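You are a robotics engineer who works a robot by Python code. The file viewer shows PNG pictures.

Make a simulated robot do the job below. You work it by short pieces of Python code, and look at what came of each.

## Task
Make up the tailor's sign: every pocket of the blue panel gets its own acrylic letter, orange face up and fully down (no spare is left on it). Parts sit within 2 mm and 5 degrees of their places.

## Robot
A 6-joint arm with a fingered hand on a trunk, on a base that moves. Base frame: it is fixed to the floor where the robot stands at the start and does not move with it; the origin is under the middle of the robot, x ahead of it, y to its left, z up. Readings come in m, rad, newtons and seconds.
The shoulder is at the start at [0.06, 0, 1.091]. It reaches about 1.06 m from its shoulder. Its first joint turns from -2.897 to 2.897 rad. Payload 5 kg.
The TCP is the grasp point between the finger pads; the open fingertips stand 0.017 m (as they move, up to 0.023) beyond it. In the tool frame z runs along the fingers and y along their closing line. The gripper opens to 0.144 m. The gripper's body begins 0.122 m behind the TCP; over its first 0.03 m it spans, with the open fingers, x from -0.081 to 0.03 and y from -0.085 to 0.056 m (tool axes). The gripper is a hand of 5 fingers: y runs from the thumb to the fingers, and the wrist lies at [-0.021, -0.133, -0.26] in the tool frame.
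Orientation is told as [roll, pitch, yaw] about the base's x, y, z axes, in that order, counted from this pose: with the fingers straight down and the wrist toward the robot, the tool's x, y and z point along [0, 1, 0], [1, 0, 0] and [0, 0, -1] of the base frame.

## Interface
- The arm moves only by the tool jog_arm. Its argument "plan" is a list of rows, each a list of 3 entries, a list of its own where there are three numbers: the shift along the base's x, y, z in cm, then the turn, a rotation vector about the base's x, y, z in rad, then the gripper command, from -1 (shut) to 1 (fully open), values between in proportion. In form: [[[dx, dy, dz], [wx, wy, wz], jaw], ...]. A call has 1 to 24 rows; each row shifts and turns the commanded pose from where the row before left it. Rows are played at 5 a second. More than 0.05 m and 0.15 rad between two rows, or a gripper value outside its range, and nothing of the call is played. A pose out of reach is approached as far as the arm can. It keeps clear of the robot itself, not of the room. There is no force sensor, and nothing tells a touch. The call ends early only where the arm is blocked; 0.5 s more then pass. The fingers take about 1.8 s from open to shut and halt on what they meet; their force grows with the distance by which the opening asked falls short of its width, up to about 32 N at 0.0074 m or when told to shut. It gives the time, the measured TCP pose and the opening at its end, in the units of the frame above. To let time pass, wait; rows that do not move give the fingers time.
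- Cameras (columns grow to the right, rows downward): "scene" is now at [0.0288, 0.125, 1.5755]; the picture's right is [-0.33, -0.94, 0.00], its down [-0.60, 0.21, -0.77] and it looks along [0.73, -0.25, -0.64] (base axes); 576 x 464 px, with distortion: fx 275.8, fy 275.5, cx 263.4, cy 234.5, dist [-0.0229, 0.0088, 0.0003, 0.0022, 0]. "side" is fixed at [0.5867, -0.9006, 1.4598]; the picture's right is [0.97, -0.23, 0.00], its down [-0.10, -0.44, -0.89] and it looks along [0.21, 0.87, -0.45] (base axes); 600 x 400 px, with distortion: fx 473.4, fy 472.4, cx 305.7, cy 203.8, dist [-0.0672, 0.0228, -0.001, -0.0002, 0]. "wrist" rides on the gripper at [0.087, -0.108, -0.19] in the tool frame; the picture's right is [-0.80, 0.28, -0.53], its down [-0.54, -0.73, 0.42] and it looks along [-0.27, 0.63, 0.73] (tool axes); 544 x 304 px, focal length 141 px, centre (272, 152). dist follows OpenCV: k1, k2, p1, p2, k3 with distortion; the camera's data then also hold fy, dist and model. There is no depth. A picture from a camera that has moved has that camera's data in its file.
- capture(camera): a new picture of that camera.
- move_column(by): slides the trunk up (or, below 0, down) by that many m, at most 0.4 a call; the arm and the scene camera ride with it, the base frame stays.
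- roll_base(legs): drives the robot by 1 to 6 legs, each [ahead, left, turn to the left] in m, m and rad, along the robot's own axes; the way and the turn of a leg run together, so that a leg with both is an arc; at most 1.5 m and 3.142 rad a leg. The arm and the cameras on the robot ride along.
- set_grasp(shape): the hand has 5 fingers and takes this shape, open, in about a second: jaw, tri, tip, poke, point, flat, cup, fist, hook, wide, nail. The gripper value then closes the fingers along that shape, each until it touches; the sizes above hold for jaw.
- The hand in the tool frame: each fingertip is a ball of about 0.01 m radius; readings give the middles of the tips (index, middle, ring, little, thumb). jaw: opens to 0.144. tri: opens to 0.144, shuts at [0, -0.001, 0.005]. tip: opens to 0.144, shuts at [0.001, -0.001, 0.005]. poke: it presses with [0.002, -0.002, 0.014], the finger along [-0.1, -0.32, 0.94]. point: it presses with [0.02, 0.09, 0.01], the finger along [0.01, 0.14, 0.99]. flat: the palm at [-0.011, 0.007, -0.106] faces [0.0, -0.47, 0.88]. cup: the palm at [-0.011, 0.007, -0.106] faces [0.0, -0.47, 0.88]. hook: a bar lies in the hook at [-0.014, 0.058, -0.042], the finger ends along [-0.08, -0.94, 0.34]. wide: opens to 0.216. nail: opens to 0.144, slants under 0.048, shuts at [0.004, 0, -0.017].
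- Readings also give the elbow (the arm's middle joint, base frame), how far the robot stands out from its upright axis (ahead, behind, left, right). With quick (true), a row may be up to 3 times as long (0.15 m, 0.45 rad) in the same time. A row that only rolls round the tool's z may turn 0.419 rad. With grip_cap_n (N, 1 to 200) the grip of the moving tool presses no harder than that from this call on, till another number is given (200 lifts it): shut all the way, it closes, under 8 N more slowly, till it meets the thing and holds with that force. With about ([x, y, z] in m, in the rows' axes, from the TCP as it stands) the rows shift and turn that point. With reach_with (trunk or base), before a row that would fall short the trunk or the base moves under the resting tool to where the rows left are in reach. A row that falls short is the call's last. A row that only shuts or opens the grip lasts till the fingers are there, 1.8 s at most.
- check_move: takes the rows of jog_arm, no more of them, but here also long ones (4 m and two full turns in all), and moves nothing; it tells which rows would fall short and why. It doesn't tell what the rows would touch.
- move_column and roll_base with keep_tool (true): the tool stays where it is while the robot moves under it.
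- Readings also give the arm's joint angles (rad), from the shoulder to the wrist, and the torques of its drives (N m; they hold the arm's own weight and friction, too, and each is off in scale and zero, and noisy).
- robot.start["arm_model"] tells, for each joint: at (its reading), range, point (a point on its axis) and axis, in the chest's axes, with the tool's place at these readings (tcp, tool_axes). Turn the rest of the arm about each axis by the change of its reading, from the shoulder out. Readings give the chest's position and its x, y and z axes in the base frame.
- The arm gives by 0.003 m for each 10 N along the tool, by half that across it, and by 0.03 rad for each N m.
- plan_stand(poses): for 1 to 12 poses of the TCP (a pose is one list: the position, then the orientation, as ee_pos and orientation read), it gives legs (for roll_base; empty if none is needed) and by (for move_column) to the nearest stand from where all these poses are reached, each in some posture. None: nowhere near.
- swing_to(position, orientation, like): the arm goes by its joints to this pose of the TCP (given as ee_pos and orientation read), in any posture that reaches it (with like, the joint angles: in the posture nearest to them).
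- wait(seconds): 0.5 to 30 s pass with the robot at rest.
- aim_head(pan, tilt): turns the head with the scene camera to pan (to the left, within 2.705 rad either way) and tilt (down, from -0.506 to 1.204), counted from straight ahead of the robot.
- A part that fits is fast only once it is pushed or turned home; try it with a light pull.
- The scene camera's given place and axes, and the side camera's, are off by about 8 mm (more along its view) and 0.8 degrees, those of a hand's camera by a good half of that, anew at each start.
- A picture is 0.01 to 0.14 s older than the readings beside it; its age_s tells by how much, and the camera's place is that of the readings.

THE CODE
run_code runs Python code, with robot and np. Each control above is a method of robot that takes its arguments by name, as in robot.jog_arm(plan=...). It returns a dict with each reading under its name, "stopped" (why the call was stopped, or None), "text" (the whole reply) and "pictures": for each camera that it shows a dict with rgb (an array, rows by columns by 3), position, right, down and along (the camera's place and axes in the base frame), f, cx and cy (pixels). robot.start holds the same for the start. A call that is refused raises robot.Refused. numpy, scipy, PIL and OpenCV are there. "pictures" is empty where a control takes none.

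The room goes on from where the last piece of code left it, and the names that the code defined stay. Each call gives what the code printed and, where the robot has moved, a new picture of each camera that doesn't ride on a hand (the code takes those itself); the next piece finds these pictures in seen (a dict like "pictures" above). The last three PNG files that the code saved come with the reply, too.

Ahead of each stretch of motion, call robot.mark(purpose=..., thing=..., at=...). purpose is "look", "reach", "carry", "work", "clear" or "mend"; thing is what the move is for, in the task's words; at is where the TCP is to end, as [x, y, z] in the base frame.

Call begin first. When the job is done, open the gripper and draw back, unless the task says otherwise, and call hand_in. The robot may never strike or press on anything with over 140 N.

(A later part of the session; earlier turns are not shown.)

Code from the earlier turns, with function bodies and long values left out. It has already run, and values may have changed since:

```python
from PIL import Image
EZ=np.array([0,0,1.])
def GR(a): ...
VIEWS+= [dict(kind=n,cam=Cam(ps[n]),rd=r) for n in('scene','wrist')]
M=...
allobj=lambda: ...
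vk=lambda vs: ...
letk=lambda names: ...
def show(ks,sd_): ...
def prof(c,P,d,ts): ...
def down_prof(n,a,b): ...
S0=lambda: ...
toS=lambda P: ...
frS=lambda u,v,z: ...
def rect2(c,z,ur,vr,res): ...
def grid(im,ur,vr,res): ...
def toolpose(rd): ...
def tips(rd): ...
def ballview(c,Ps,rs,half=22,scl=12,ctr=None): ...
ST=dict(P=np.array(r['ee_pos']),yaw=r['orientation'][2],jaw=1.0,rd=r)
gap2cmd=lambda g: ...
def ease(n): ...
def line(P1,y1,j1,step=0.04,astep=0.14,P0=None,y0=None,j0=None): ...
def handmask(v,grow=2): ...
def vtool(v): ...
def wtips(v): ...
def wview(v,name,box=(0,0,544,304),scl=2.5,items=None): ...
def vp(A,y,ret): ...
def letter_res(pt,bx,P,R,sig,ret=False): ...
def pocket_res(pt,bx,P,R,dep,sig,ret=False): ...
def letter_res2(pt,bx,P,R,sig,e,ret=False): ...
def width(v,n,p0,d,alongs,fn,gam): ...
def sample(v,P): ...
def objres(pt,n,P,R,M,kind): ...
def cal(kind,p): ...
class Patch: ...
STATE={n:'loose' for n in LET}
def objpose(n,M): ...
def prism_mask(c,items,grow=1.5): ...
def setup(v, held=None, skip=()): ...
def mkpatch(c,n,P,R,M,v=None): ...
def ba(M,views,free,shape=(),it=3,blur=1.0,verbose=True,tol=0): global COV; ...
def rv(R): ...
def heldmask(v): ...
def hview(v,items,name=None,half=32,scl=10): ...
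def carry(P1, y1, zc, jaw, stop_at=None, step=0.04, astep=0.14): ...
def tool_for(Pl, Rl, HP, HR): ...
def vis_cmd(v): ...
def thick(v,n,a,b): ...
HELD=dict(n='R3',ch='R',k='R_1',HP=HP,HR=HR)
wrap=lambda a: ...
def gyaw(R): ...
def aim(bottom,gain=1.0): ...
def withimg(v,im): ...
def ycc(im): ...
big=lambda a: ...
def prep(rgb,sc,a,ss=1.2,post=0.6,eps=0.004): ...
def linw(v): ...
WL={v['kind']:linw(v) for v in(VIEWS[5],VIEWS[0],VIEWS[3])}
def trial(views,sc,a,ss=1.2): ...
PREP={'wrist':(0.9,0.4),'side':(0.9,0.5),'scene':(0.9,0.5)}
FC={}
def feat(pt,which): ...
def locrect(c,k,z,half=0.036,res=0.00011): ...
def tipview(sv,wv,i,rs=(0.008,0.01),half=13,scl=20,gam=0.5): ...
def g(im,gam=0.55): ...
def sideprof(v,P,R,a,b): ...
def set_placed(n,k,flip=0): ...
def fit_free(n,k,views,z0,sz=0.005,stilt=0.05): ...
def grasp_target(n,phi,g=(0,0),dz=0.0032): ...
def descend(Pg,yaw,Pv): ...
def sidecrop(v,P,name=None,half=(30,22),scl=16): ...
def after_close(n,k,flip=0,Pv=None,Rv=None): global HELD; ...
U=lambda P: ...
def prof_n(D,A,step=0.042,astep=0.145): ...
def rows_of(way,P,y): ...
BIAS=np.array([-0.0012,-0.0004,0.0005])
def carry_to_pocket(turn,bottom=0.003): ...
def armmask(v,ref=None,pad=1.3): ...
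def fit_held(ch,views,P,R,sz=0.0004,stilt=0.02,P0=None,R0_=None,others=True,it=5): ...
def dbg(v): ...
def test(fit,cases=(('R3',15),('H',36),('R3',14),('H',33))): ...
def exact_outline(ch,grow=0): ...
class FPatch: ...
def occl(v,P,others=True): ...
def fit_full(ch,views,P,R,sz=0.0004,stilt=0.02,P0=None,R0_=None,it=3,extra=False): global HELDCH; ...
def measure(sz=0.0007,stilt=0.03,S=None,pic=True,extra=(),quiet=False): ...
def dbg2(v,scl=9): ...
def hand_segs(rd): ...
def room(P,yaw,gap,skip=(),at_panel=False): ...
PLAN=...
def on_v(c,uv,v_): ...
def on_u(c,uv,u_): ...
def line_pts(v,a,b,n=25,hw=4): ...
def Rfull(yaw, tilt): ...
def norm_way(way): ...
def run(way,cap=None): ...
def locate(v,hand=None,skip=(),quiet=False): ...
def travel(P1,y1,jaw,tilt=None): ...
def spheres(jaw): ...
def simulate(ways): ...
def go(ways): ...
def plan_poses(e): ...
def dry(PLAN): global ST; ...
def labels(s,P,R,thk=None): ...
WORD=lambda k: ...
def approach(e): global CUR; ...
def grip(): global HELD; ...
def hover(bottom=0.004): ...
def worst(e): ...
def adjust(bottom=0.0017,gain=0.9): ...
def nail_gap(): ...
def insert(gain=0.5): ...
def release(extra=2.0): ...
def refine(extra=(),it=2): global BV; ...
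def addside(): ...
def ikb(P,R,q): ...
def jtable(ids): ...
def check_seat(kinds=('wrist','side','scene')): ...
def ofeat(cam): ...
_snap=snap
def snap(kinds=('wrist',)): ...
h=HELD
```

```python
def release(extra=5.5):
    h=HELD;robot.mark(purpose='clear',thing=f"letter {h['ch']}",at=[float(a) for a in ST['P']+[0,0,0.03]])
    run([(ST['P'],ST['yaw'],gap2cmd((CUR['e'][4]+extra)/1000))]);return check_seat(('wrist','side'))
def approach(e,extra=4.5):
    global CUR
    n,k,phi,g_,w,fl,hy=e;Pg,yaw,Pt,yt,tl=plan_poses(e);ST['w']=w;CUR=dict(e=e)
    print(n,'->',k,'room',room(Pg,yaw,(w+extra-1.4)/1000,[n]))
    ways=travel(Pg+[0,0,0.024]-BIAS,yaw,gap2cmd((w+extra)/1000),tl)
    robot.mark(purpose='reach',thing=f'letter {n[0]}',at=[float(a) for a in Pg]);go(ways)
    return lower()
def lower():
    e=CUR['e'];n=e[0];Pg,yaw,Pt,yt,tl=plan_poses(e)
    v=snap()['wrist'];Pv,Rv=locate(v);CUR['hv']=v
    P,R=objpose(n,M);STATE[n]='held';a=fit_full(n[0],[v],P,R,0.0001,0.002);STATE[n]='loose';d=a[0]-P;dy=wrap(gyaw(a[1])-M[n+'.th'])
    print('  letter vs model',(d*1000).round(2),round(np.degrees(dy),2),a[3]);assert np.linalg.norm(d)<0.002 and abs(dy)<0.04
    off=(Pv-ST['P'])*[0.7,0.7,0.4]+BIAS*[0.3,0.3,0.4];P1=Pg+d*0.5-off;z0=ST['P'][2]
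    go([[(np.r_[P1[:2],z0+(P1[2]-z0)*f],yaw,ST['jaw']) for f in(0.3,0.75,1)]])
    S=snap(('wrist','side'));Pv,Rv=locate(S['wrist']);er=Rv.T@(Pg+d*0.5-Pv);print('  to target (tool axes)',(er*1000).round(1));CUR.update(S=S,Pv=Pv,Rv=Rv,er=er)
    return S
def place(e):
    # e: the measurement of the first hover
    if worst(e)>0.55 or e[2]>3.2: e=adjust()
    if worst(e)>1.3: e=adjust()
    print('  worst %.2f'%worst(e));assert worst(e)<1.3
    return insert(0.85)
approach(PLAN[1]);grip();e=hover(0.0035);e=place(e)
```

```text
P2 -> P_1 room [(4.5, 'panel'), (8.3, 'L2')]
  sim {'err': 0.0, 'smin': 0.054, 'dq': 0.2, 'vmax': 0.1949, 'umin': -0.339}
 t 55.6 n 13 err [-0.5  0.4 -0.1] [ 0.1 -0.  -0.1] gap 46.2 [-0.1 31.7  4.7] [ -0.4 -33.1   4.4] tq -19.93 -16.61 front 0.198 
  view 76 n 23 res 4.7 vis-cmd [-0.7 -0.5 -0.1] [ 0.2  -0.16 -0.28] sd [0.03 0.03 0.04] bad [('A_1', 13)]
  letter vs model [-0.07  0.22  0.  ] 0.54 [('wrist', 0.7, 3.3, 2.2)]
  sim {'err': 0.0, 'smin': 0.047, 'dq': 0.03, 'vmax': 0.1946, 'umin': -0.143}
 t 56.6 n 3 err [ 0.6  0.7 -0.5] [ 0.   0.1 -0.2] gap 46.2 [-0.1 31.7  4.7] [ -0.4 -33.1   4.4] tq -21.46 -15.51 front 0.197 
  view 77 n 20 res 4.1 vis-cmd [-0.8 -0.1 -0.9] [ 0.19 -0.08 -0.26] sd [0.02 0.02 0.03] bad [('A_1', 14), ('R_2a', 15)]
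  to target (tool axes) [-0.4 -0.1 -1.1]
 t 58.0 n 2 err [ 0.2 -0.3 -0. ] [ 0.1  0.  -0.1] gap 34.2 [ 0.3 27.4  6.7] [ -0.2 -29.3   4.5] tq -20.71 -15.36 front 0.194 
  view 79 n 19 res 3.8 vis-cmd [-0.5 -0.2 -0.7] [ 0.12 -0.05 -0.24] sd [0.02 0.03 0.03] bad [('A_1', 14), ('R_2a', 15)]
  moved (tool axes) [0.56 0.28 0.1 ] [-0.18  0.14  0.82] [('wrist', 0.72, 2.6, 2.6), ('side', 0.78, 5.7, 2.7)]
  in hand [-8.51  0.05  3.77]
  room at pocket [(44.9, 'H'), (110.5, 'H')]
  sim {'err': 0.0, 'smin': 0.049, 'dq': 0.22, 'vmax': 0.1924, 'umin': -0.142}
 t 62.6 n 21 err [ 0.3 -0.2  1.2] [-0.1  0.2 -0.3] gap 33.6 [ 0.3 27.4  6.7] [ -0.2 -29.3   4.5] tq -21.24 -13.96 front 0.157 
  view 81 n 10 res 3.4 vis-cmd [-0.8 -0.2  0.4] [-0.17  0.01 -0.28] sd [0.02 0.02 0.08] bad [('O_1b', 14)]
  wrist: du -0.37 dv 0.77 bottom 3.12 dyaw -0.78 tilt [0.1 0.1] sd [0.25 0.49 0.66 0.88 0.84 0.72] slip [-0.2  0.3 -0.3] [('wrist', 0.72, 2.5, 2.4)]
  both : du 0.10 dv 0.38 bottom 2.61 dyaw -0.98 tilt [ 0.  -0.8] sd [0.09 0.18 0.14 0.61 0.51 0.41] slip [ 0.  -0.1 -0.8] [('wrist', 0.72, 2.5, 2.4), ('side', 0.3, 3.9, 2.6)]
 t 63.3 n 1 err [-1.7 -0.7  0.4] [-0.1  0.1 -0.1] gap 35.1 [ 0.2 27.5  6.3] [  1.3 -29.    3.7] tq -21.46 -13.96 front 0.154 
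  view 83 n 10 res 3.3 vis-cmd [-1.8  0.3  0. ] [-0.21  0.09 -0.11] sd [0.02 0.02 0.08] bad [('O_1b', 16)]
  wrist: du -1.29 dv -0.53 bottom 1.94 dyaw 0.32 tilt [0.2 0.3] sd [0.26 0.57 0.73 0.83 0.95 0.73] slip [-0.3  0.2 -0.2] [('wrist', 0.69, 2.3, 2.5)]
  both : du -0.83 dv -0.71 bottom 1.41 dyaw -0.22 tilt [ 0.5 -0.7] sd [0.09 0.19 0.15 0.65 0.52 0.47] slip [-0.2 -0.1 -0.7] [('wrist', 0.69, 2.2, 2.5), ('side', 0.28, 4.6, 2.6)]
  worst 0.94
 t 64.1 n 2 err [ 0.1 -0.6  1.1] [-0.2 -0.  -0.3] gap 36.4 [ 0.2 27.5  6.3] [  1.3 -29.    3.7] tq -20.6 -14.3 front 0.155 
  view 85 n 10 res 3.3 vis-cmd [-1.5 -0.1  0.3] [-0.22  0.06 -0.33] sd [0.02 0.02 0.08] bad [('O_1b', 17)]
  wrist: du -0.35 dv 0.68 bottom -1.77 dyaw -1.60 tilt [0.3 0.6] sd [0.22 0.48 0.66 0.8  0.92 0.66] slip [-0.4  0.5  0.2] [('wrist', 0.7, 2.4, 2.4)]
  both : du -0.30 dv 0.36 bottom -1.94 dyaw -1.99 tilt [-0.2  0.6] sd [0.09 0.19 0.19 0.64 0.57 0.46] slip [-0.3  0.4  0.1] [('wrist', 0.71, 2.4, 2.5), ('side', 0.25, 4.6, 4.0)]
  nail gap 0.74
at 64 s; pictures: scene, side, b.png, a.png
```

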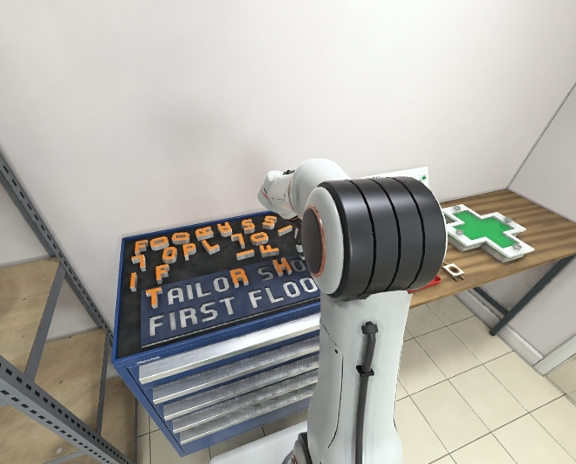

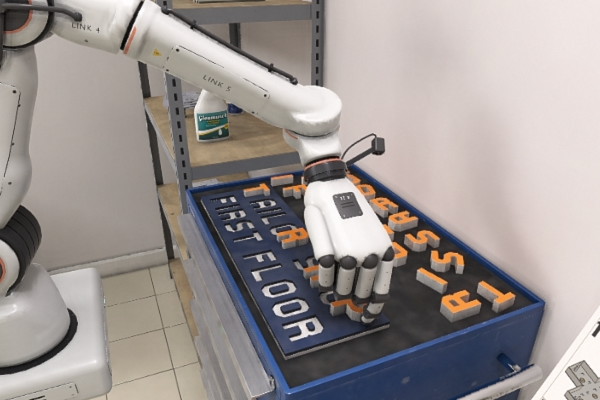

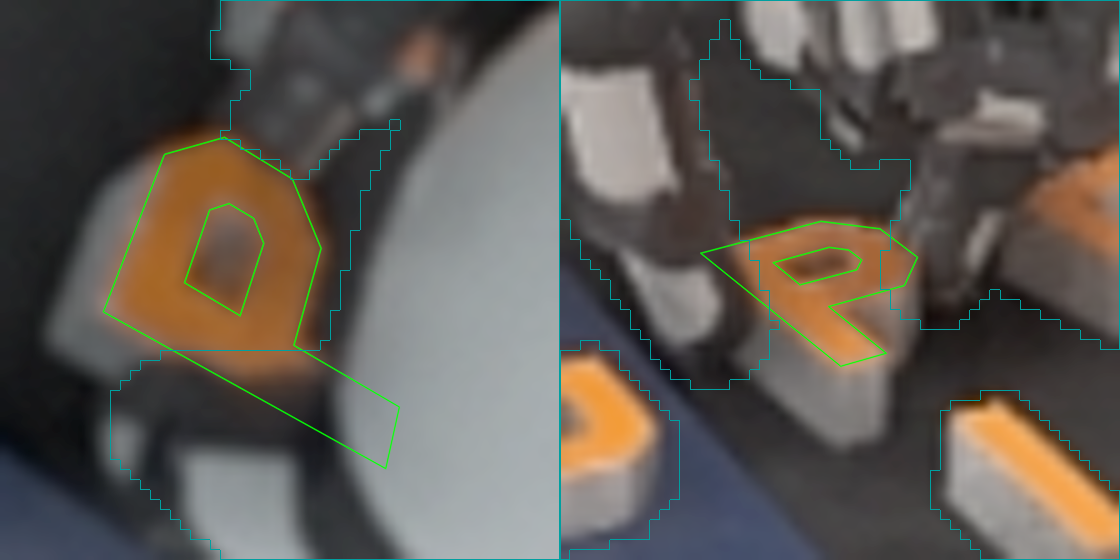

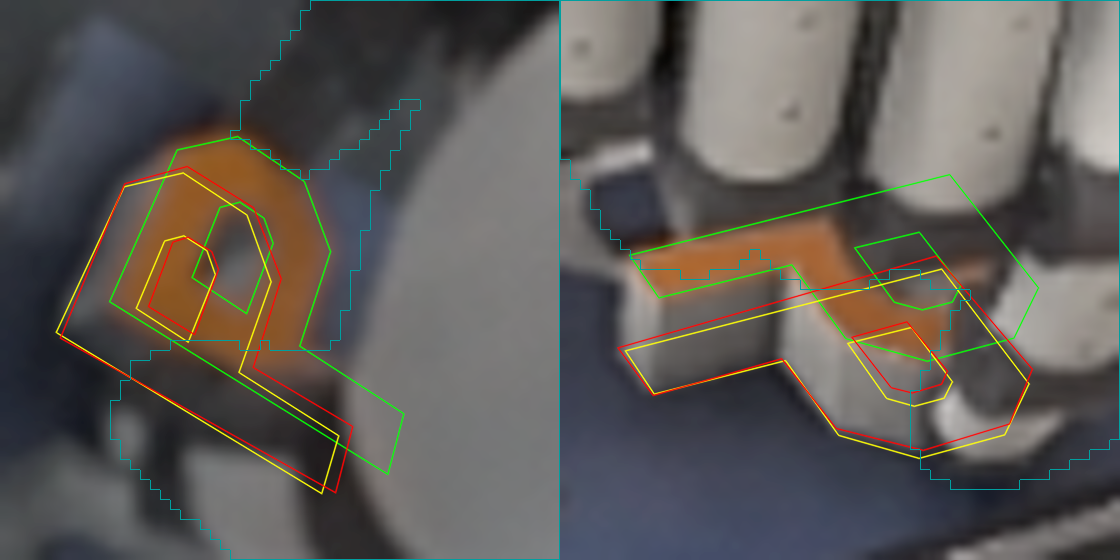

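```python
def finish(e,extra=5.5):
    if e[2]<-0.7:
        ok=release(extra);print('  seated',ok);return ok
    print('  NOT IN');return False
ok=finish(e)
if ok:
    approach(PLAN[2]);grip();e=hover(0.0035);e=place(e)
```

```text
t 65.6 n 1 err [ 0.2 -0.4  1.1] [-0.1 -0.  -0.3] gap 43.5 [ 0.7 32.5  5.9] [  0.5 -33.2   3.8] tq -20.84 -14.2 front 0.155 
  view 87 n 10 res 3.1 vis-cmd [-1.3  0.1  0.1] [-0.19  0.05 -0.34] sd [0.02 0.02 0.07] bad [('O_1b', 19)]
  RELEASED du 0.05 dv 0.22 top 14.13 dyaw -1.60 tilt [0.5 0.2] sd [0.1  0.2  0.19 0.63 0.62 0.42] [('wrist', 0.75, 1.9, 2.2), ('side', 0.44, 6.5, 5.8)]
  seated True
O4 -> O_1b room [(3.2, 'L3'), (21.8, 'I1')]
  sim {'err': 0.0, 'smin': 0.089, 'dq': 0.1, 'vmax': 0.2947, 'umin': -0.084}
 t 68.6 n 13 err [-1.7  1.   0.9] [-0.1  0.3 -0.1] gap 59.0 [ 0.2 40.3  5.5] [  0.8 -41.9   3.7] tq -29.48 -14.41 front 0.295 
  view 89 n 16 res 4.4 vis-cmd [-1.9  1.   0.5] [-0.12  0.28 -0.15] sd [0.03 0.03 0.06] bad []
  letter vs model [ 0.2   0.02 -0.  ] -0.09 [('wrist', 0.89, 2.2, 2.2)]
  sim {'err': 0.0, 'smin': 0.09, 'dq': 0.02, 'vmax': 0.2951, 'umin': -0.083}
 t 69.6 n 3 err [ 0.3 -0.3  1.1] [-0.1  0.3  0. ] gap 59.0 [ 0.2 40.3  5.5] [  0.8 -41.9   3.7] tq -29.71 -14.13 front 0.295 
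  view 90 n 14 res 4.7 vis-cmd [-1.  -0.3 -0.2] [-0.14  0.3  -0.1 ] sd [0.03 0.02 0.06] bad []
  to target (tool axes) [-0.4 -1.  -0.6]
 t 70.8 n 2 err [-0.6  0.1  1. ] [-0.1  0.3  0. ] gap 51.7 [ 0.  35.4  5.9] [ -0.2 -36.9   4.2] tq -29.07 -14.47 front 0.295 
  view 92 n 13 res 3.8 vis-cmd [-1.6 -0.2 -0.1] [-0.15  0.24 -0.13] sd [0.03 0.02 0.06] bad []
  moved (tool axes) [ 0.53 -0.08 -0.02] [-0.08  0.13  0.1 ] [('wrist', 0.84, 2.5, 2.1), ('side', 0.44, 5.5, 5.1)]
  in hand [ 0.86 -0.09  3.6 ]
  room at pocket [(24.6, 'P2'), (25.7, 'P2')]
  sim {'err': 0.0, 'smin': 0.057, 'dq': 0.42, 'vmax': 0.2947, 'umin': -0.084}
 t 75.2 n 20 err [-2.  -1.8  2.6] [ 0.   0.3 -0.3] gap 51.0 [ 0.  35.4  5.9] [ -0.9 -37.2   4.3] tq -17.1 -15.66 front 0.109 
  view 94 n 24 res 4.9 vis-cmd [-2.  -1.1  1.3] [ 0.05  0.27 -0.44] sd [0.04 0.03 0.07] bad []
  wrist: du 1.05 dv -1.07 bottom 4.35 dyaw 0.24 tilt [-0.9  0.7] sd [0.36 0.21 0.59 0.92 0.73 0.64] slip [0.8 0.1 0. ] [('wrist', 0.8, 2.7, 2.3)]
  both : du 1.66 dv -0.71 bottom 3.75 dyaw 0.33 tilt [-0.8 -0.4] sd [0.13 0.1  0.13 0.48 0.4  0.44] slip [ 1.   0.4 -0.6] [('wrist', 0.8, 2.7, 2.3), ('side', 0.52, 4.0, 3.0)]
 t 75.6 n 1 err [ 0.1 -1.3  2.2] [0.  0.3 0. ] gap 51.0 [ 0.  35.4  5.9] [ -0.9 -37.2   4.3] tq -16.97 -15.25 front 0.110 
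  view 96 n 23 res 4.7 vis-cmd [-1.6 -1.7  1.7] [ 0.    0.22 -0.13] sd [0.04 0.03 0.07] bad []
  wrist: du 0.44 dv 0.05 bottom 2.35 dyaw 0.32 tilt [-0.8  0.5] sd [0.47 0.23 0.68 0.8  0.65 0.57] slip [ 0.9  0.3 -0.3] [('wrist', 0.82, 2.9, 2.2)]
  both : du 0.83 dv 0.15 bottom 2.13 dyaw 0.35 tilt [-0.9 -0.3] sd [0.16 0.09 0.15 0.51 0.39 0.44] slip [ 1.   0.4 -0.5] [('wrist', 0.82, 2.9, 2.2), ('side', 0.52, 4.3, 3.2)]
  worst 1.00
 t 76.6 n 2 err [ 0.9 -0.9  2.7] [ 0.1  0.2 -0.2] gap 50.9 [-0.9 35.4  6.6] [ -0.9 -37.2   4.3] tq -16.67 -14.95 front 0.111 
  view 98 n 23 res 4.5 vis-cmd [-1.4 -0.9  2.1] [0.04 0.08 0.01] sd [0.04 0.03 0.07] bad []
  wrist: du -0.68 dv 0.26 bottom -2.53 dyaw 0.13 tilt [-0.3 -0.2] sd [0.24 0.17 0.43 0.7  0.66 0.56] slip [ 1.   0.1 -0.4] [('wrist', 0.84, 2.3, 2.0)]
  both : du -0.63 dv 0.22 bottom -2.52 dyaw 0.15 tilt [-0.4 -0.3] sd [0.15 0.08 0.14 0.5  0.4  0.37] slip [ 1.   0.1 -0.4] [('wrist', 0.84, 2.3, 2.0), ('side', 0.55, 4.2, 3.3)]
  nail gap 0.51
at 77 s; pictures: scene, side, c.png, b.png, a.png
```

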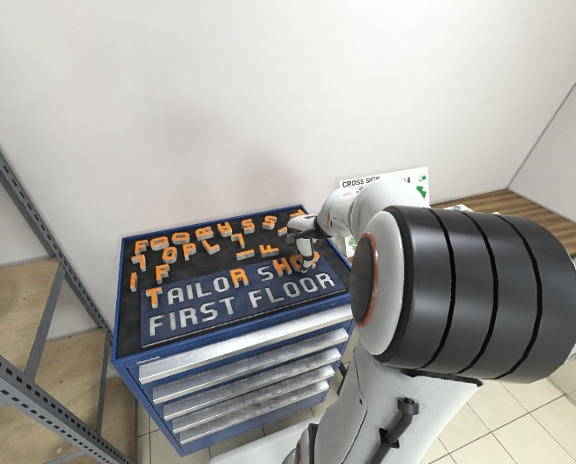

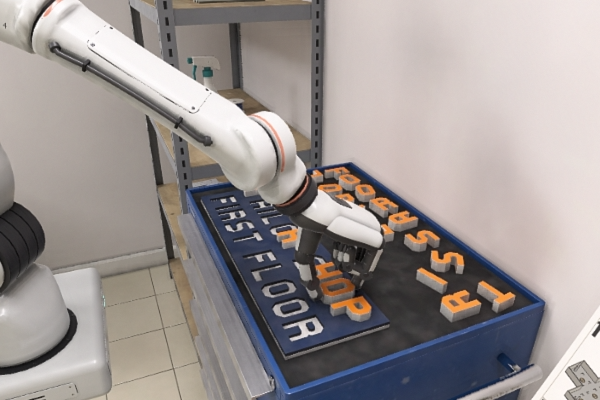

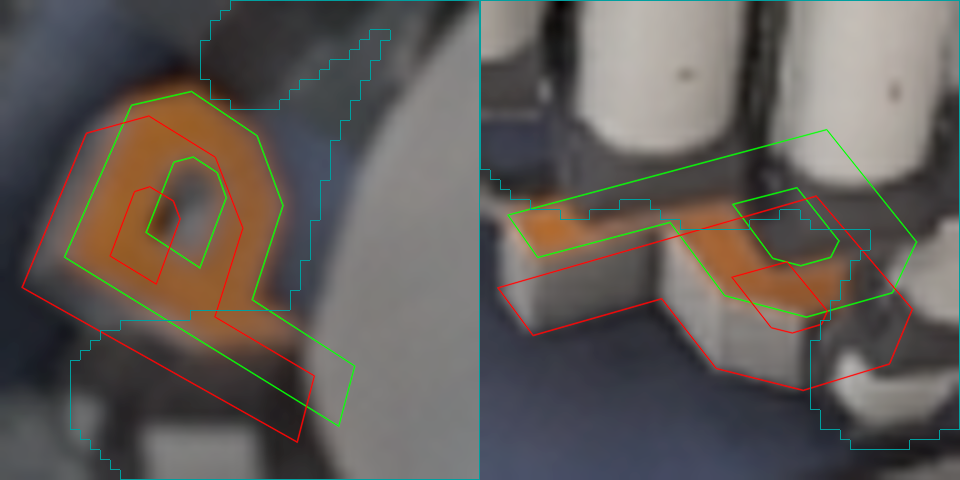

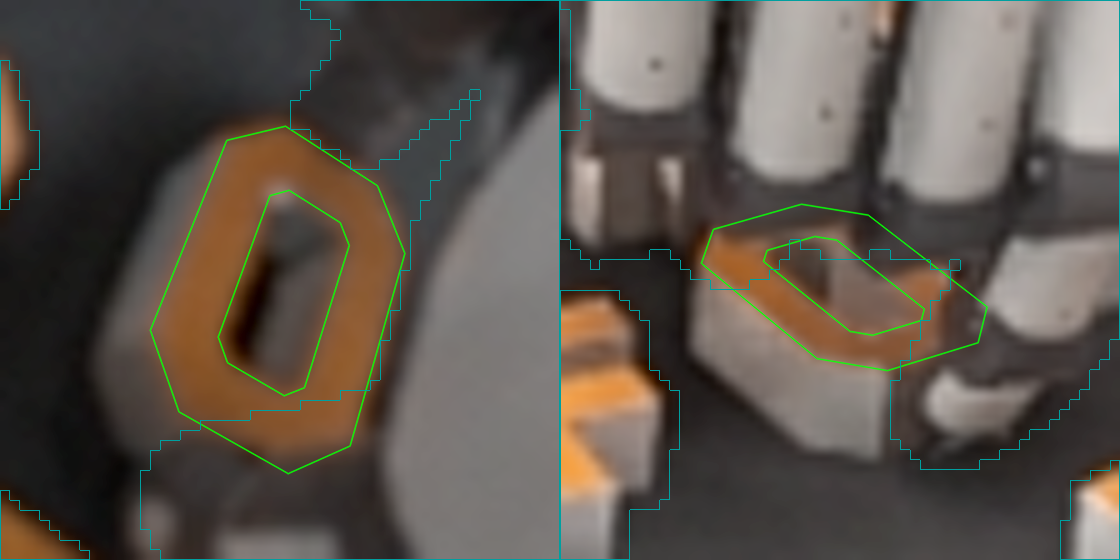

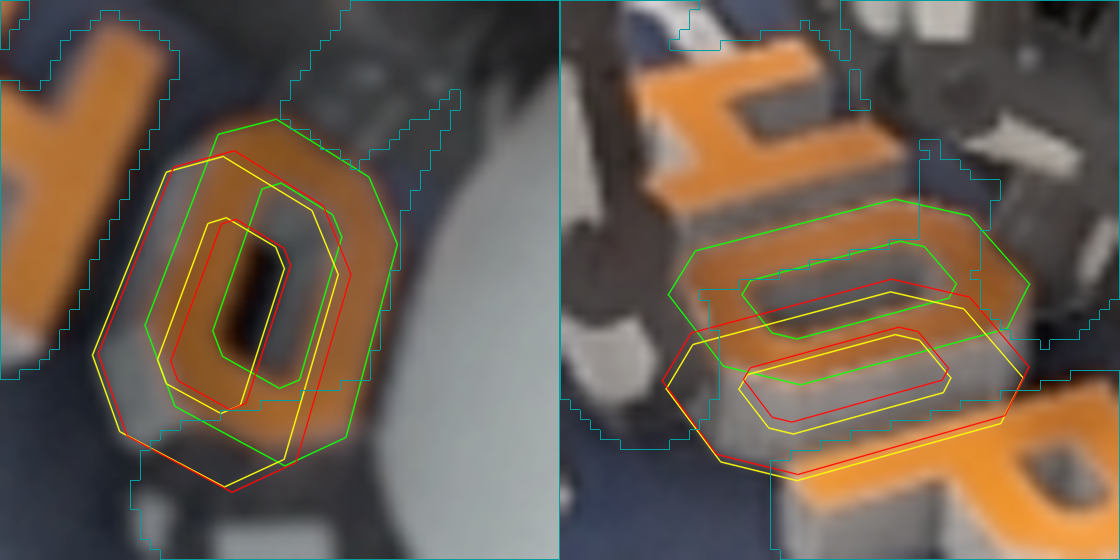

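```python
print(e)
ok=finish(e)
print(ok)
```

```text
[-0.63310483  0.22414657 -2.51751779  0.14802946]
 t 78.5 n 1 err [ 0.3 -0.4  3. ] [ 0.2 -0.  -0.2] gap 58.5 [-0.2 40.9  5.8] [ -1.6 -42.6   4.2] tq -15.6 -13.66 front 0.114 
  view 100 n 23 res 4.8 vis-cmd [-0.5 -0.7  2.2] [ 0.07 -0.13 -0.37] sd [0.04 0.03 0.07] bad []
  RELEASED du -0.66 dv 0.03 top 14.03 dyaw 0.12 tilt [ 0.1 -0.1] sd [0.12 0.08 0.12 0.44 0.36 0.4 ] [('wrist', 0.87, 3.8, 2.0), ('side', 0.89, 4.1, 3.0)]
  seated True
True
at 78 s; pictures: scene, side, c.png
```

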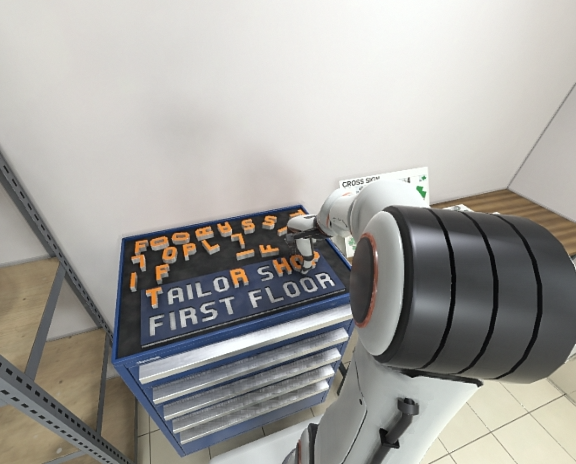

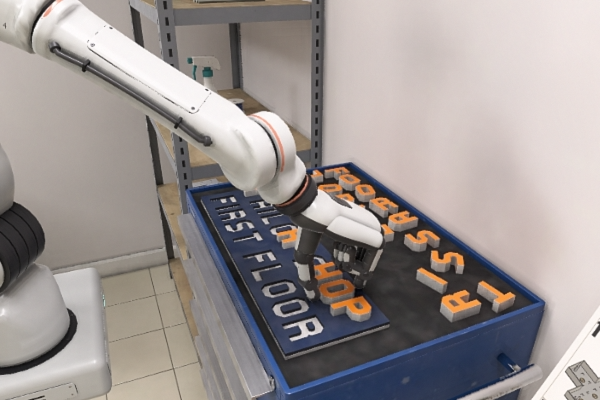

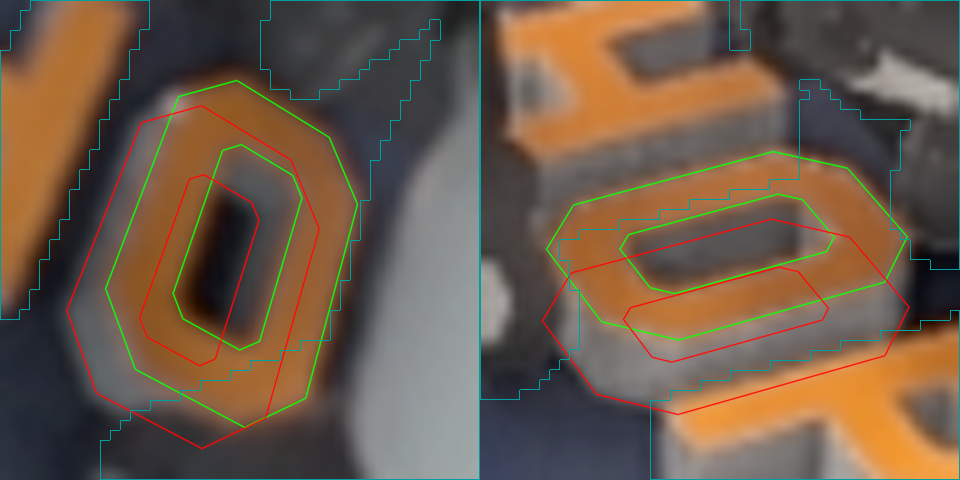

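```python
import time
print(PLAN[3]); print(len(VIEWS))
t0=time.time()
refine([76,81,89,94,100,addside()])
print(time.time()-t0)
```

```text
('F3', 'F_2b', -90, (-2.75, 0), 30.6, 0, -5)
102
px 710.14±0.26; py -126.41±0.26; pth 173.56±0.91; zp 970.15±2.12; zt 976.86±2.12; zq 984.35±2.12; g 14.02±0.01; sp 27.85±0.04; rp 80.11±0.02; grow 0.64±0.01; dep 5.88±0.03; wrist.0 -0.09±1.16; wrist.1 3.56±0.93; wrist.2 -1.03±1.56; wrist.3 -1.57±0.67; wrist.4 -1.79±0.60; wrist.5 -1.08±0.81
R_1 [-0.19 -0.38] 0.29; H_1 [-0.55  0.13] 0.08; T_1 [-0.37 -0.71] 0.02; P_1 [-0.05 -0.12] -0.95; O_1b [-0.53 -0.07] -0.84; 
31.107640266418457
at 78 s; pictures: none, as the robot has not moved
```

```python
approach(PLAN[3])
```

```text
F3 -> F_2b room [(7.0, 'panel'), (46.6, 'I3')]
  sim {'err': 0.0, 'smin': 0.057, 'dq': 0.2, 'vmax': 0.194, 'umin': 0.008}
 t 81.2 n 10 err [2.1 0.6 0.3] [ 0.1  0.1 -0.2] gap 34.9 [-0.2 27.8  5.7] [ -0.1 -28.9   4.5] tq -21.58 -16.09 front 0.196 
  view 103 n 18 res 3.7 vis-cmd [ 0.3 -1.   0.3] [ 0.1   0.24 -0.16] sd [0.03 0.02 0.04] bad []
  letter vs model [-0.03  0.22  0.01] 0.5 [('wrist', 0.74, 4.9, 3.1)]
  sim {'err': 0.0, 'smin': 0.05, 'dq': 0.03, 'vmax': 0.193, 'umin': 0.009}
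 t 82.3 n 3 err [0.4 1.6 1.8] [ 0.1  0.1 -0.2] gap 34.9 [-0.2 27.8  5.7] [ -0.1 -28.9   4.5] tq -21.68 -15.54 front 0.195 
  view 104 n 17 res 3.8 vis-cmd [-0.1 -0.1  0.4] [ 0.14  0.31 -0.12] sd [0.02 0.02 0.04] bad []
  to target (tool axes) [-0.7 -0.1  0.1]
at 82 s; pictures: scene, side
```

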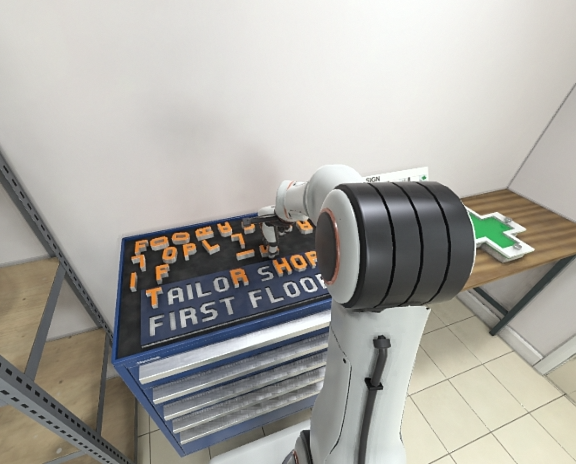

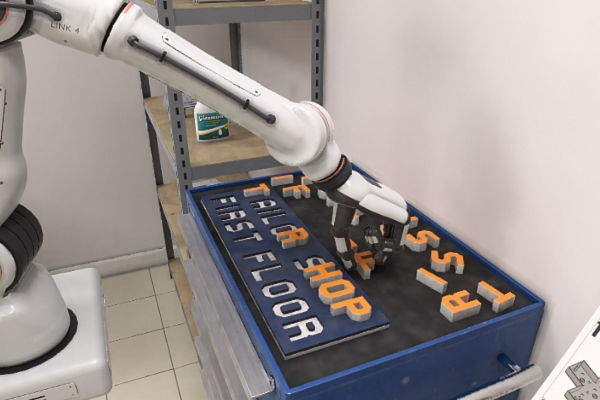

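```python
grip(); e=hover(0.0035); print(e)
```

```text
t 83.4 n 1 err [0.3 1.5 1.8] [ 0.1  0.1 -0.2] gap 25.4 [ 0.5 23.7  6.5] [  0.7 -25.1   4.5] tq -21.13 -16.05 front 0.191 
  view 106 n 16 res 3.6 vis-cmd [-0.2 -0.2  0.7] [ 0.13  0.28 -0.15] sd [0.02 0.02 0.04] bad []
  moved (tool axes) [0.54 0.09 0.08] [-0.12  0.09  0.45] [('wrist', 0.78, 3.1, 2.6), ('side', 0.77, 7.0, 3.3)]
  in hand [-0.23  2.91  4.18]
  room at pocket [(41.1, 'R3'), (53.0, 'R3')]
  sim {'err': 0.0, 'smin': 0.052, 'dq': 0.34, 'vmax': 0.1915, 'umin': -0.172}
 t 87.9 n 20 err [-0.8  0.3  0.5] [0.1 0.  0.1] gap 26.0 [ 0.5 23.7  6.5] [ -0.7 -23.3   3.7] tq -14.45 -12.6 front 0.065 
  view 108 n 21 res 4.2 vis-cmd [-1.2  1.   1.2] [-0.06 -0.16  0.15] sd [0.03 0.04 0.08] bad [('S_2', 22), ('T_2', 14)]
  wrist: du -1.41 dv 0.23 bottom 3.91 dyaw 0.56 tilt [0.6 0.1] sd [0.24 0.55 0.76 1.04 1.01 0.69] slip [-0.  -0.2 -0.3] [('wrist', 0.74, 3.8, 2.7)]
[-1.40520049  0.22722252  3.90952812  0.56192276]
at 88 s; pictures: scene, side, b.png, a.png
```

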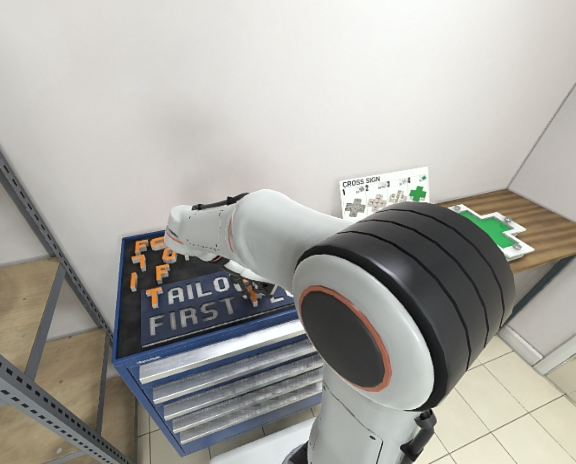

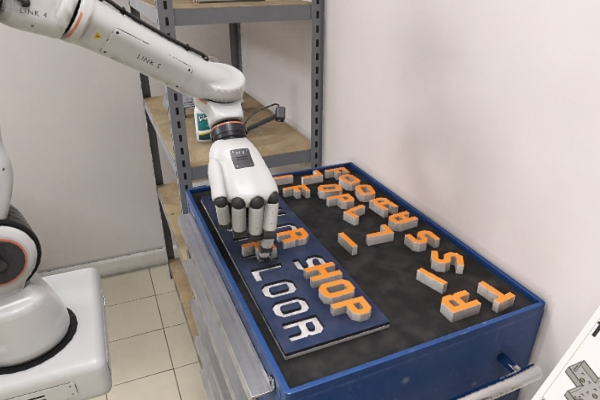

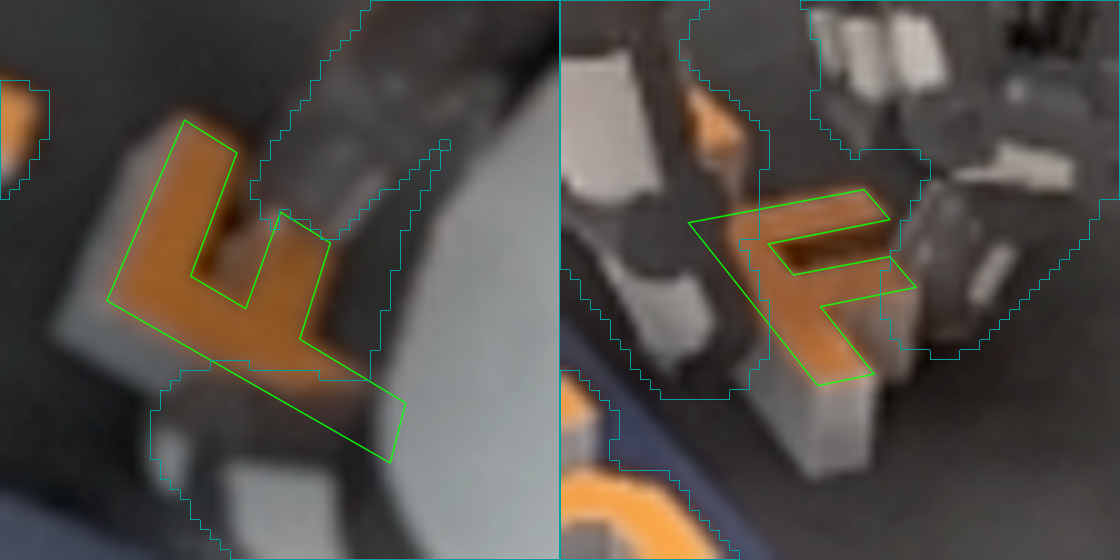

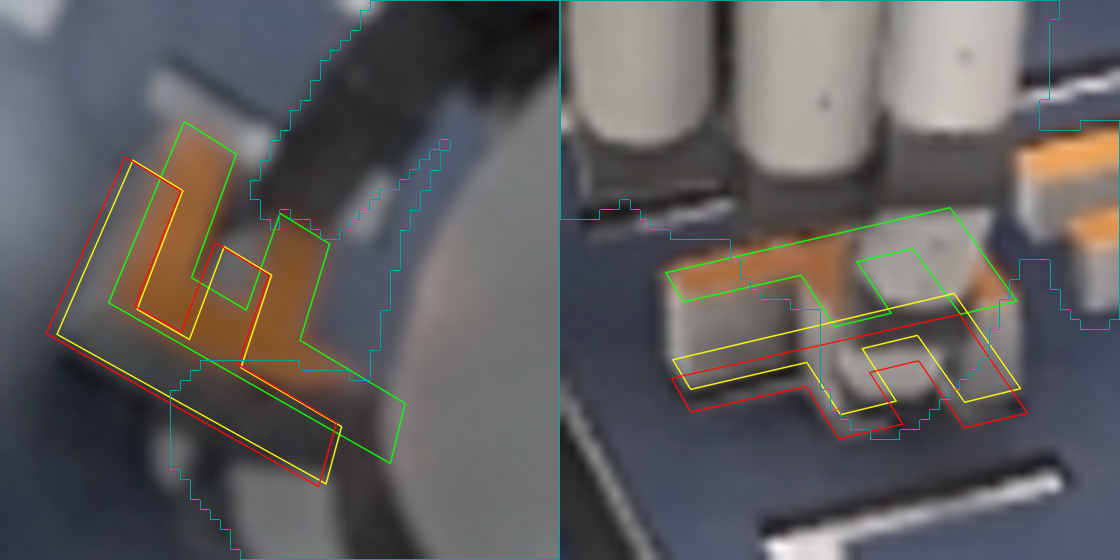

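```python
e=place(e); print(e); ok=finish(e); print(ok)
```

```text
t 88.4 n 1 err [ 0.4 -0.5  0.7] [0.  0.  0.1] gap 26.0 [ 0.5 23.7  6.5] [ -0.7 -23.3   3.7] tq -14.68 -12.52 front 0.066 
  view 110 n 21 res 3.8 vis-cmd [-1.5  0.5  1.4] [-0.07 -0.16  0.17] sd [0.03 0.04 0.08] bad [('S_2', 21), ('T_2', 13)]
  wrist: du 0.31 dv -0.35 bottom 2.12 dyaw -0.01 tilt [ 0.3 -0.2] sd [0.26 0.54 0.76 1.09 1.02 0.75] slip [-0.1 -0.1 -0. ] [('wrist', 0.74, 4.8, 2.8)]
  worst 0.36
 t 89.1 n 2 err [-0.9  0.   3.1] [-0.1 -0.   0.1] gap 26.4 [ 0.5 23.7  6.5] [  1.3 -24.2   4.6] tq -14.9 -11.84 front 0.065 
  view 112 n 21 res 3.8 vis-cmd [-1.7  0.4  2.2] [-0.08 -0.1   0.2 ] sd [0.03 0.04 0.07] bad [('S_2', 22), ('T_2', 15)]
  wrist: du 0.82 dv -0.07 bottom -2.69 dyaw -1.29 tilt [2.3 0.2] sd [0.34 0.67 0.83 1.09 1.13 0.75] slip [ 0.7 -0.6 -0.6] [('wrist', 0.77, 3.8, 2.9)]
  nail gap 1.05
[ 0.81787306 -0.07143025 -2.69495667 -1.28646282]
 t 91.1 n 1 err [-1.3 -0.7  2.5] [-0.3 -0.3  0.1] gap 33.2 [-0.5 28.1  6. ] [  0.2 -29.    4.2] tq -12.1 -11.88 front 0.066 
  view 114 n 20 res 4.4 vis-cmd [-1.7 -0.5  1.8] [-0.22 -0.25  0.11] sd [0.03 0.05 0.09] bad [('S_2', 22), ('T_2', 13)]
  RELEASED du -0.29 dv -0.11 top 14.21 dyaw -0.54 tilt [0.4 0.3] sd [0.23 0.47 0.68 1.14 0.87 0.48] [('wrist', 0.81, 2.4, 2.0)]
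  seated True
True
at 91 s; pictures: scene, side, a.png, c.png
```

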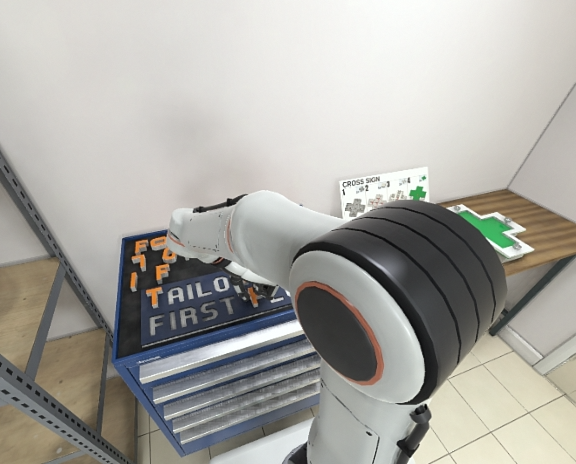

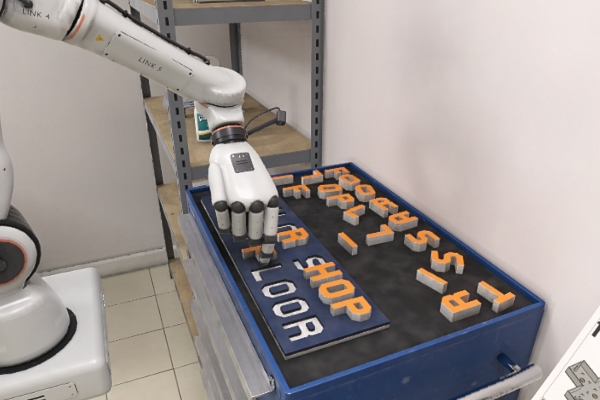

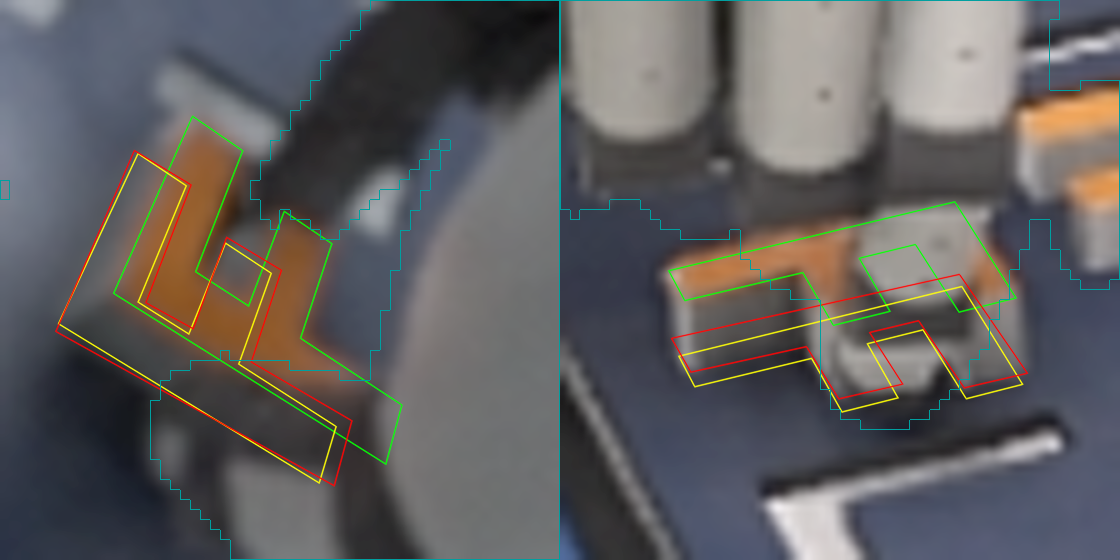

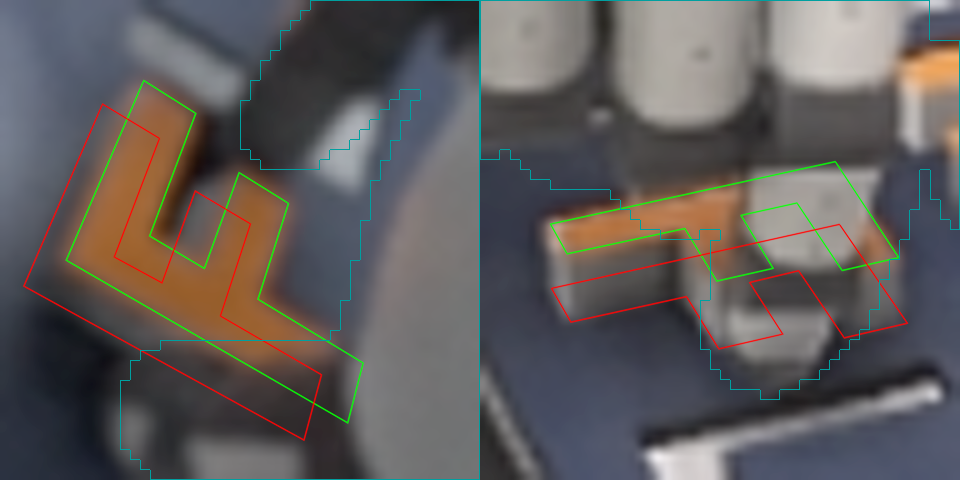

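```python
approach(PLAN[4])
```

```text
F2 -> F_2a room [(32.6, 'L1'), (36.8, 'O3')]
  sim {'err': 0.0, 'smin': 0.065, 'dq': 0.16, 'vmax': 0.2375, 'umin': -0.411}
 t 94.9 n 15 err [-0.  -0.2  2. ] [-0.1 -0.2 -0.1] gap 36.7 [-0.5 28.1  6. ] [  0.2 -29.    4.2] tq -31.56 -13.2 front 0.237 
  view 116 n 18 res 3.1 vis-cmd [-1.1  0.4  1.1] [-0.2  -0.15 -0.12] sd [0.04 0.04 0.09] bad []
  letter vs model [ 0.09 -0.   -0.  ] 0.18 [('wrist', 0.75, 2.7, 2.1)]
  sim {'err': 0.0, 'smin': 0.068, 'dq': 0.03, 'vmax': 0.2373, 'umin': -0.41}
 t 95.8 n 3 err [-0.2 -0.3  2.6] [-0.2 -0.1 -0.1] gap 36.7 [-0.5 28.1  6. ] [  0.2 -29.    4.2] tq -32.4 -13.46 front 0.238 
  view 117 n 19 res 3.1 vis-cmd [-0.4  0.7  2.8] [-0.24 -0.12 -0.12] sd [0.03 0.03 0.07] bad []
  to target (tool axes) [-0.8  0.4  2.1]
at 96 s; pictures: scene, side
```

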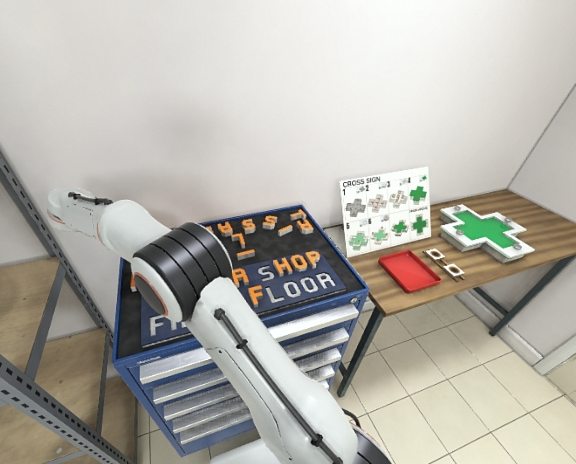

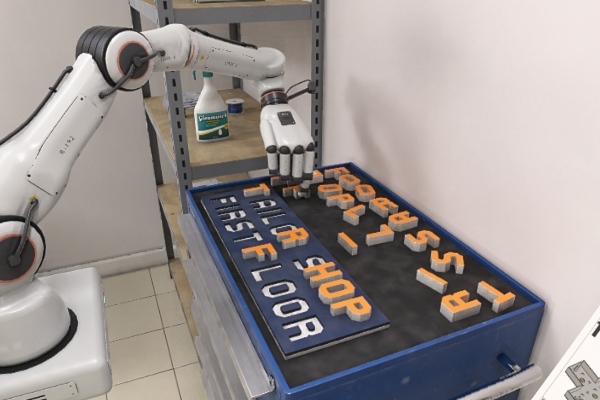

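```python
import inspect
grip(); e=hover(0.0035); print(e)
```

```text
t 96.9 n 2 err [0.2 0.7 1. ] [-0.1 -0.1 -0.1] gap 26.3 [ 0.8 23.   5.5] [  0.  -24.2   3.9] tq -30.68 -13.44 front 0.237 
  view 119 n 18 res 2.8 vis-cmd [-0.9  1.   2. ] [-0.2  -0.15 -0.13] sd [0.03 0.03 0.07] bad []
  moved (tool axes) [0.25 0.07 0.04] [ 0.12 -0.41  0.75] [('wrist', 0.79, 2.5, 2.4)]
  in hand [0.47 3.28 3.43]
  room at pocket [(46.1, 'T2'), (46.8, 'T2')]
  sim {'err': 0.0, 'smin': 0.065, 'dq': 0.13, 'vmax': 0.2367, 'umin': -0.435}
 t 99.8 n 13 err [ 0.4 -0.4  0.4] [0.2 0.1 0.1] gap 26.3 [ 0.8 23.   5.5] [  0.  -24.2   3.9] tq -23.77 -12.33 front 0.066 
  view 121 n 26 res 4.4 vis-cmd [-1.4  0.8  0.6] [0.02 0.06 0.11] sd [0.05 0.05 0.1 ] bad []
  wrist: du -1.50 dv -0.06 bottom 3.61 dyaw -0.33 tilt [-0.1  0.9] sd [0.21 0.47 0.69 1.08 1.05 0.67] slip [-0.  -0.1 -0. ] [('wrist', 0.79, 3.8, 2.4)]
[-1.50457351 -0.05653417  3.61457084 -0.32739889]
at 100 s; pictures: scene, side, b.png, a.png
```

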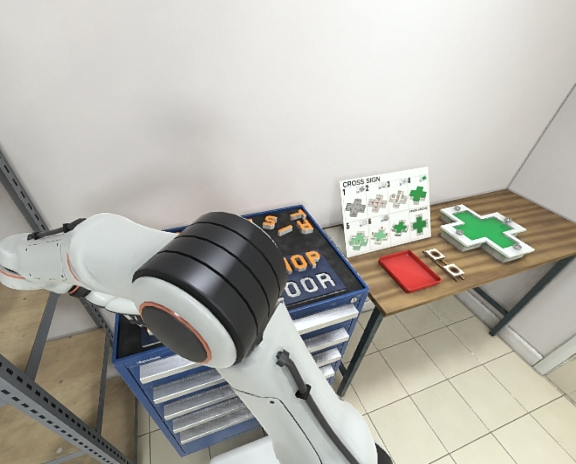

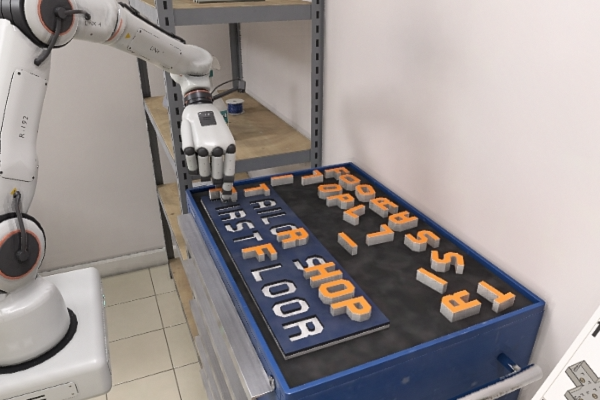

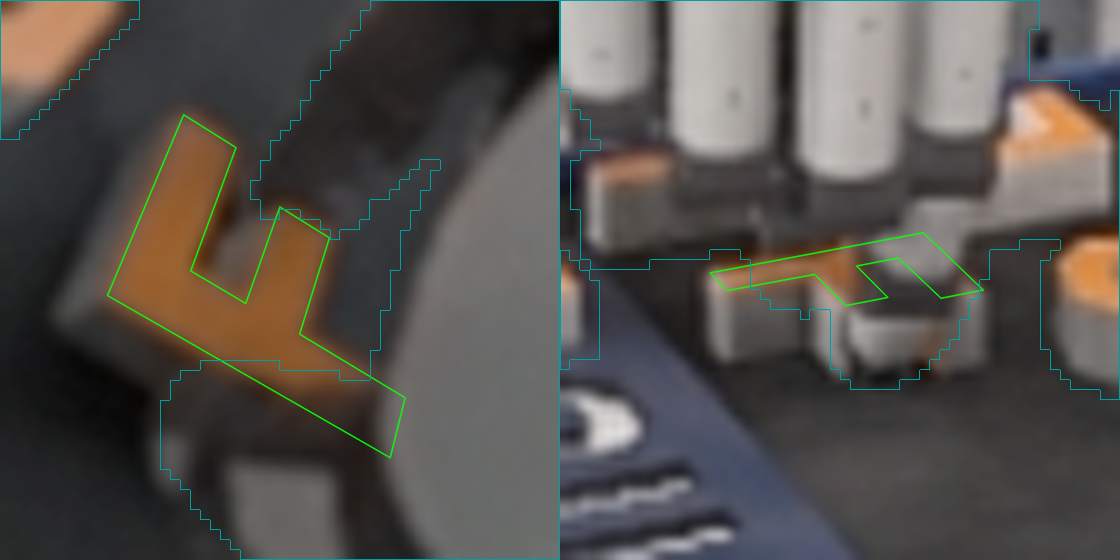

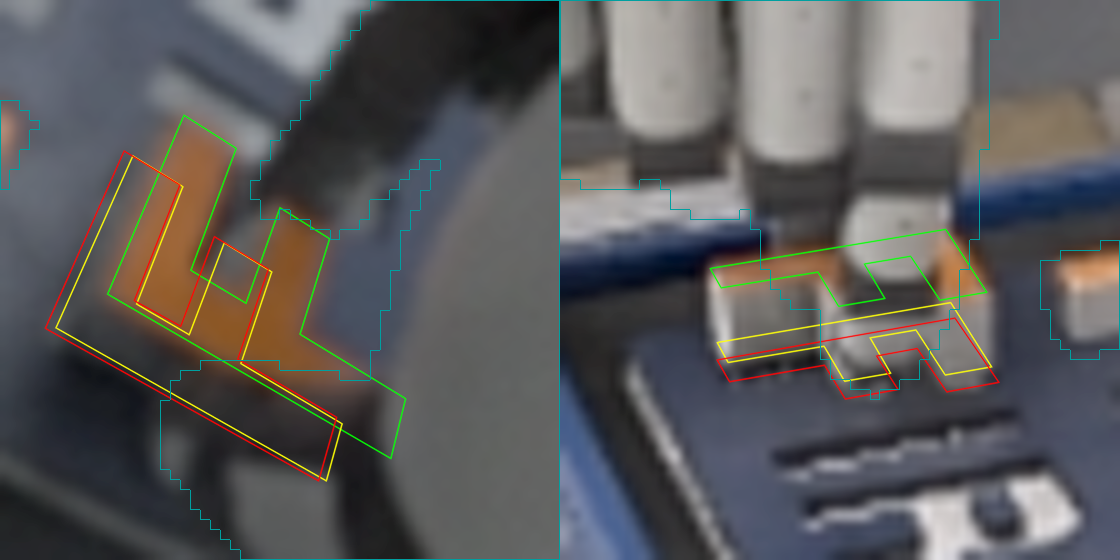

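```python
e=place(e); print(e); ok=finish(e); print(ok)
```

```text
t 100.3 n 1 err [0.4 1.  1.9] [ 0.2  0.2 -0.2] gap 26.3 [ 0.8 23.   5.5] [  0.  -24.2   3.9] tq -23.45 -12.08 front 0.065 
  view 123 n 26 res 4.6 vis-cmd [-1.6  1.1  0.8] [ 0.12  0.03 -0.19] sd [0.04 0.05 0.1 ] bad [('L_2', 23)]
  wrist: du -0.45 dv -0.30 bottom 1.92 dyaw -0.08 tilt [-0.4  0.9] sd [0.28 0.63 0.81 0.91 0.86 0.62] slip [ 0.1 -0.1  0. ] [('wrist', 0.78, 3.5, 2.2)]
  worst 0.48
 t 100.9 n 2 err [-0.8 -0.1  1.3] [ 0.3  0.2 -0.2] gap 26.3 [ 0.8 23.   5.5] [  0.  -24.2   3.9] tq -21.22 -11.72 front 0.065 
  view 125 n 26 res 4.1 vis-cmd [-1.7  0.7  2. ] [ 0.1   0.07 -0.29] sd [0.04 0.05 0.09] bad []
  wrist: du 0.72 dv -0.21 bottom -1.57 dyaw -0.22 tilt [-0.1  0.5] sd [0.25 0.51 0.75 0.9  0.96 0.53] slip [ 0.4 -0.2 -0.4] [('wrist', 0.79, 3.2, 2.1)]
  nail gap 1.30
[ 0.72442542 -0.2147316  -1.56809382 -0.21704965]
 t 102.3 n 1 err [-0.4  0.1  1.3] [ 0.2  0.2 -0.2] gap 34.6 [ 0.2 27.6  6.2] [  0.7 -27.8   3.6] tq -22.0 -11.45 front 0.066 
  view 127 n 26 res 4.2 vis-cmd [-1.3  0.8  1.3] [ 0.11  0.   -0.23] sd [0.04 0.05 0.09] bad [('L_2', 15), ('O_2a', 13)]
  RELEASED du 0.20 dv -0.48 top 14.02 dyaw -0.04 tilt [ 0.4 -0.6] sd [0.1  0.15 0.16 0.84 0.49 0.4 ] [('wrist', 0.81, 2.3, 2.1), ('side', 0.2, 7.0, 1.9)]
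  seated True
True
at 102 s; pictures: scene, side, a.png, c.png
```

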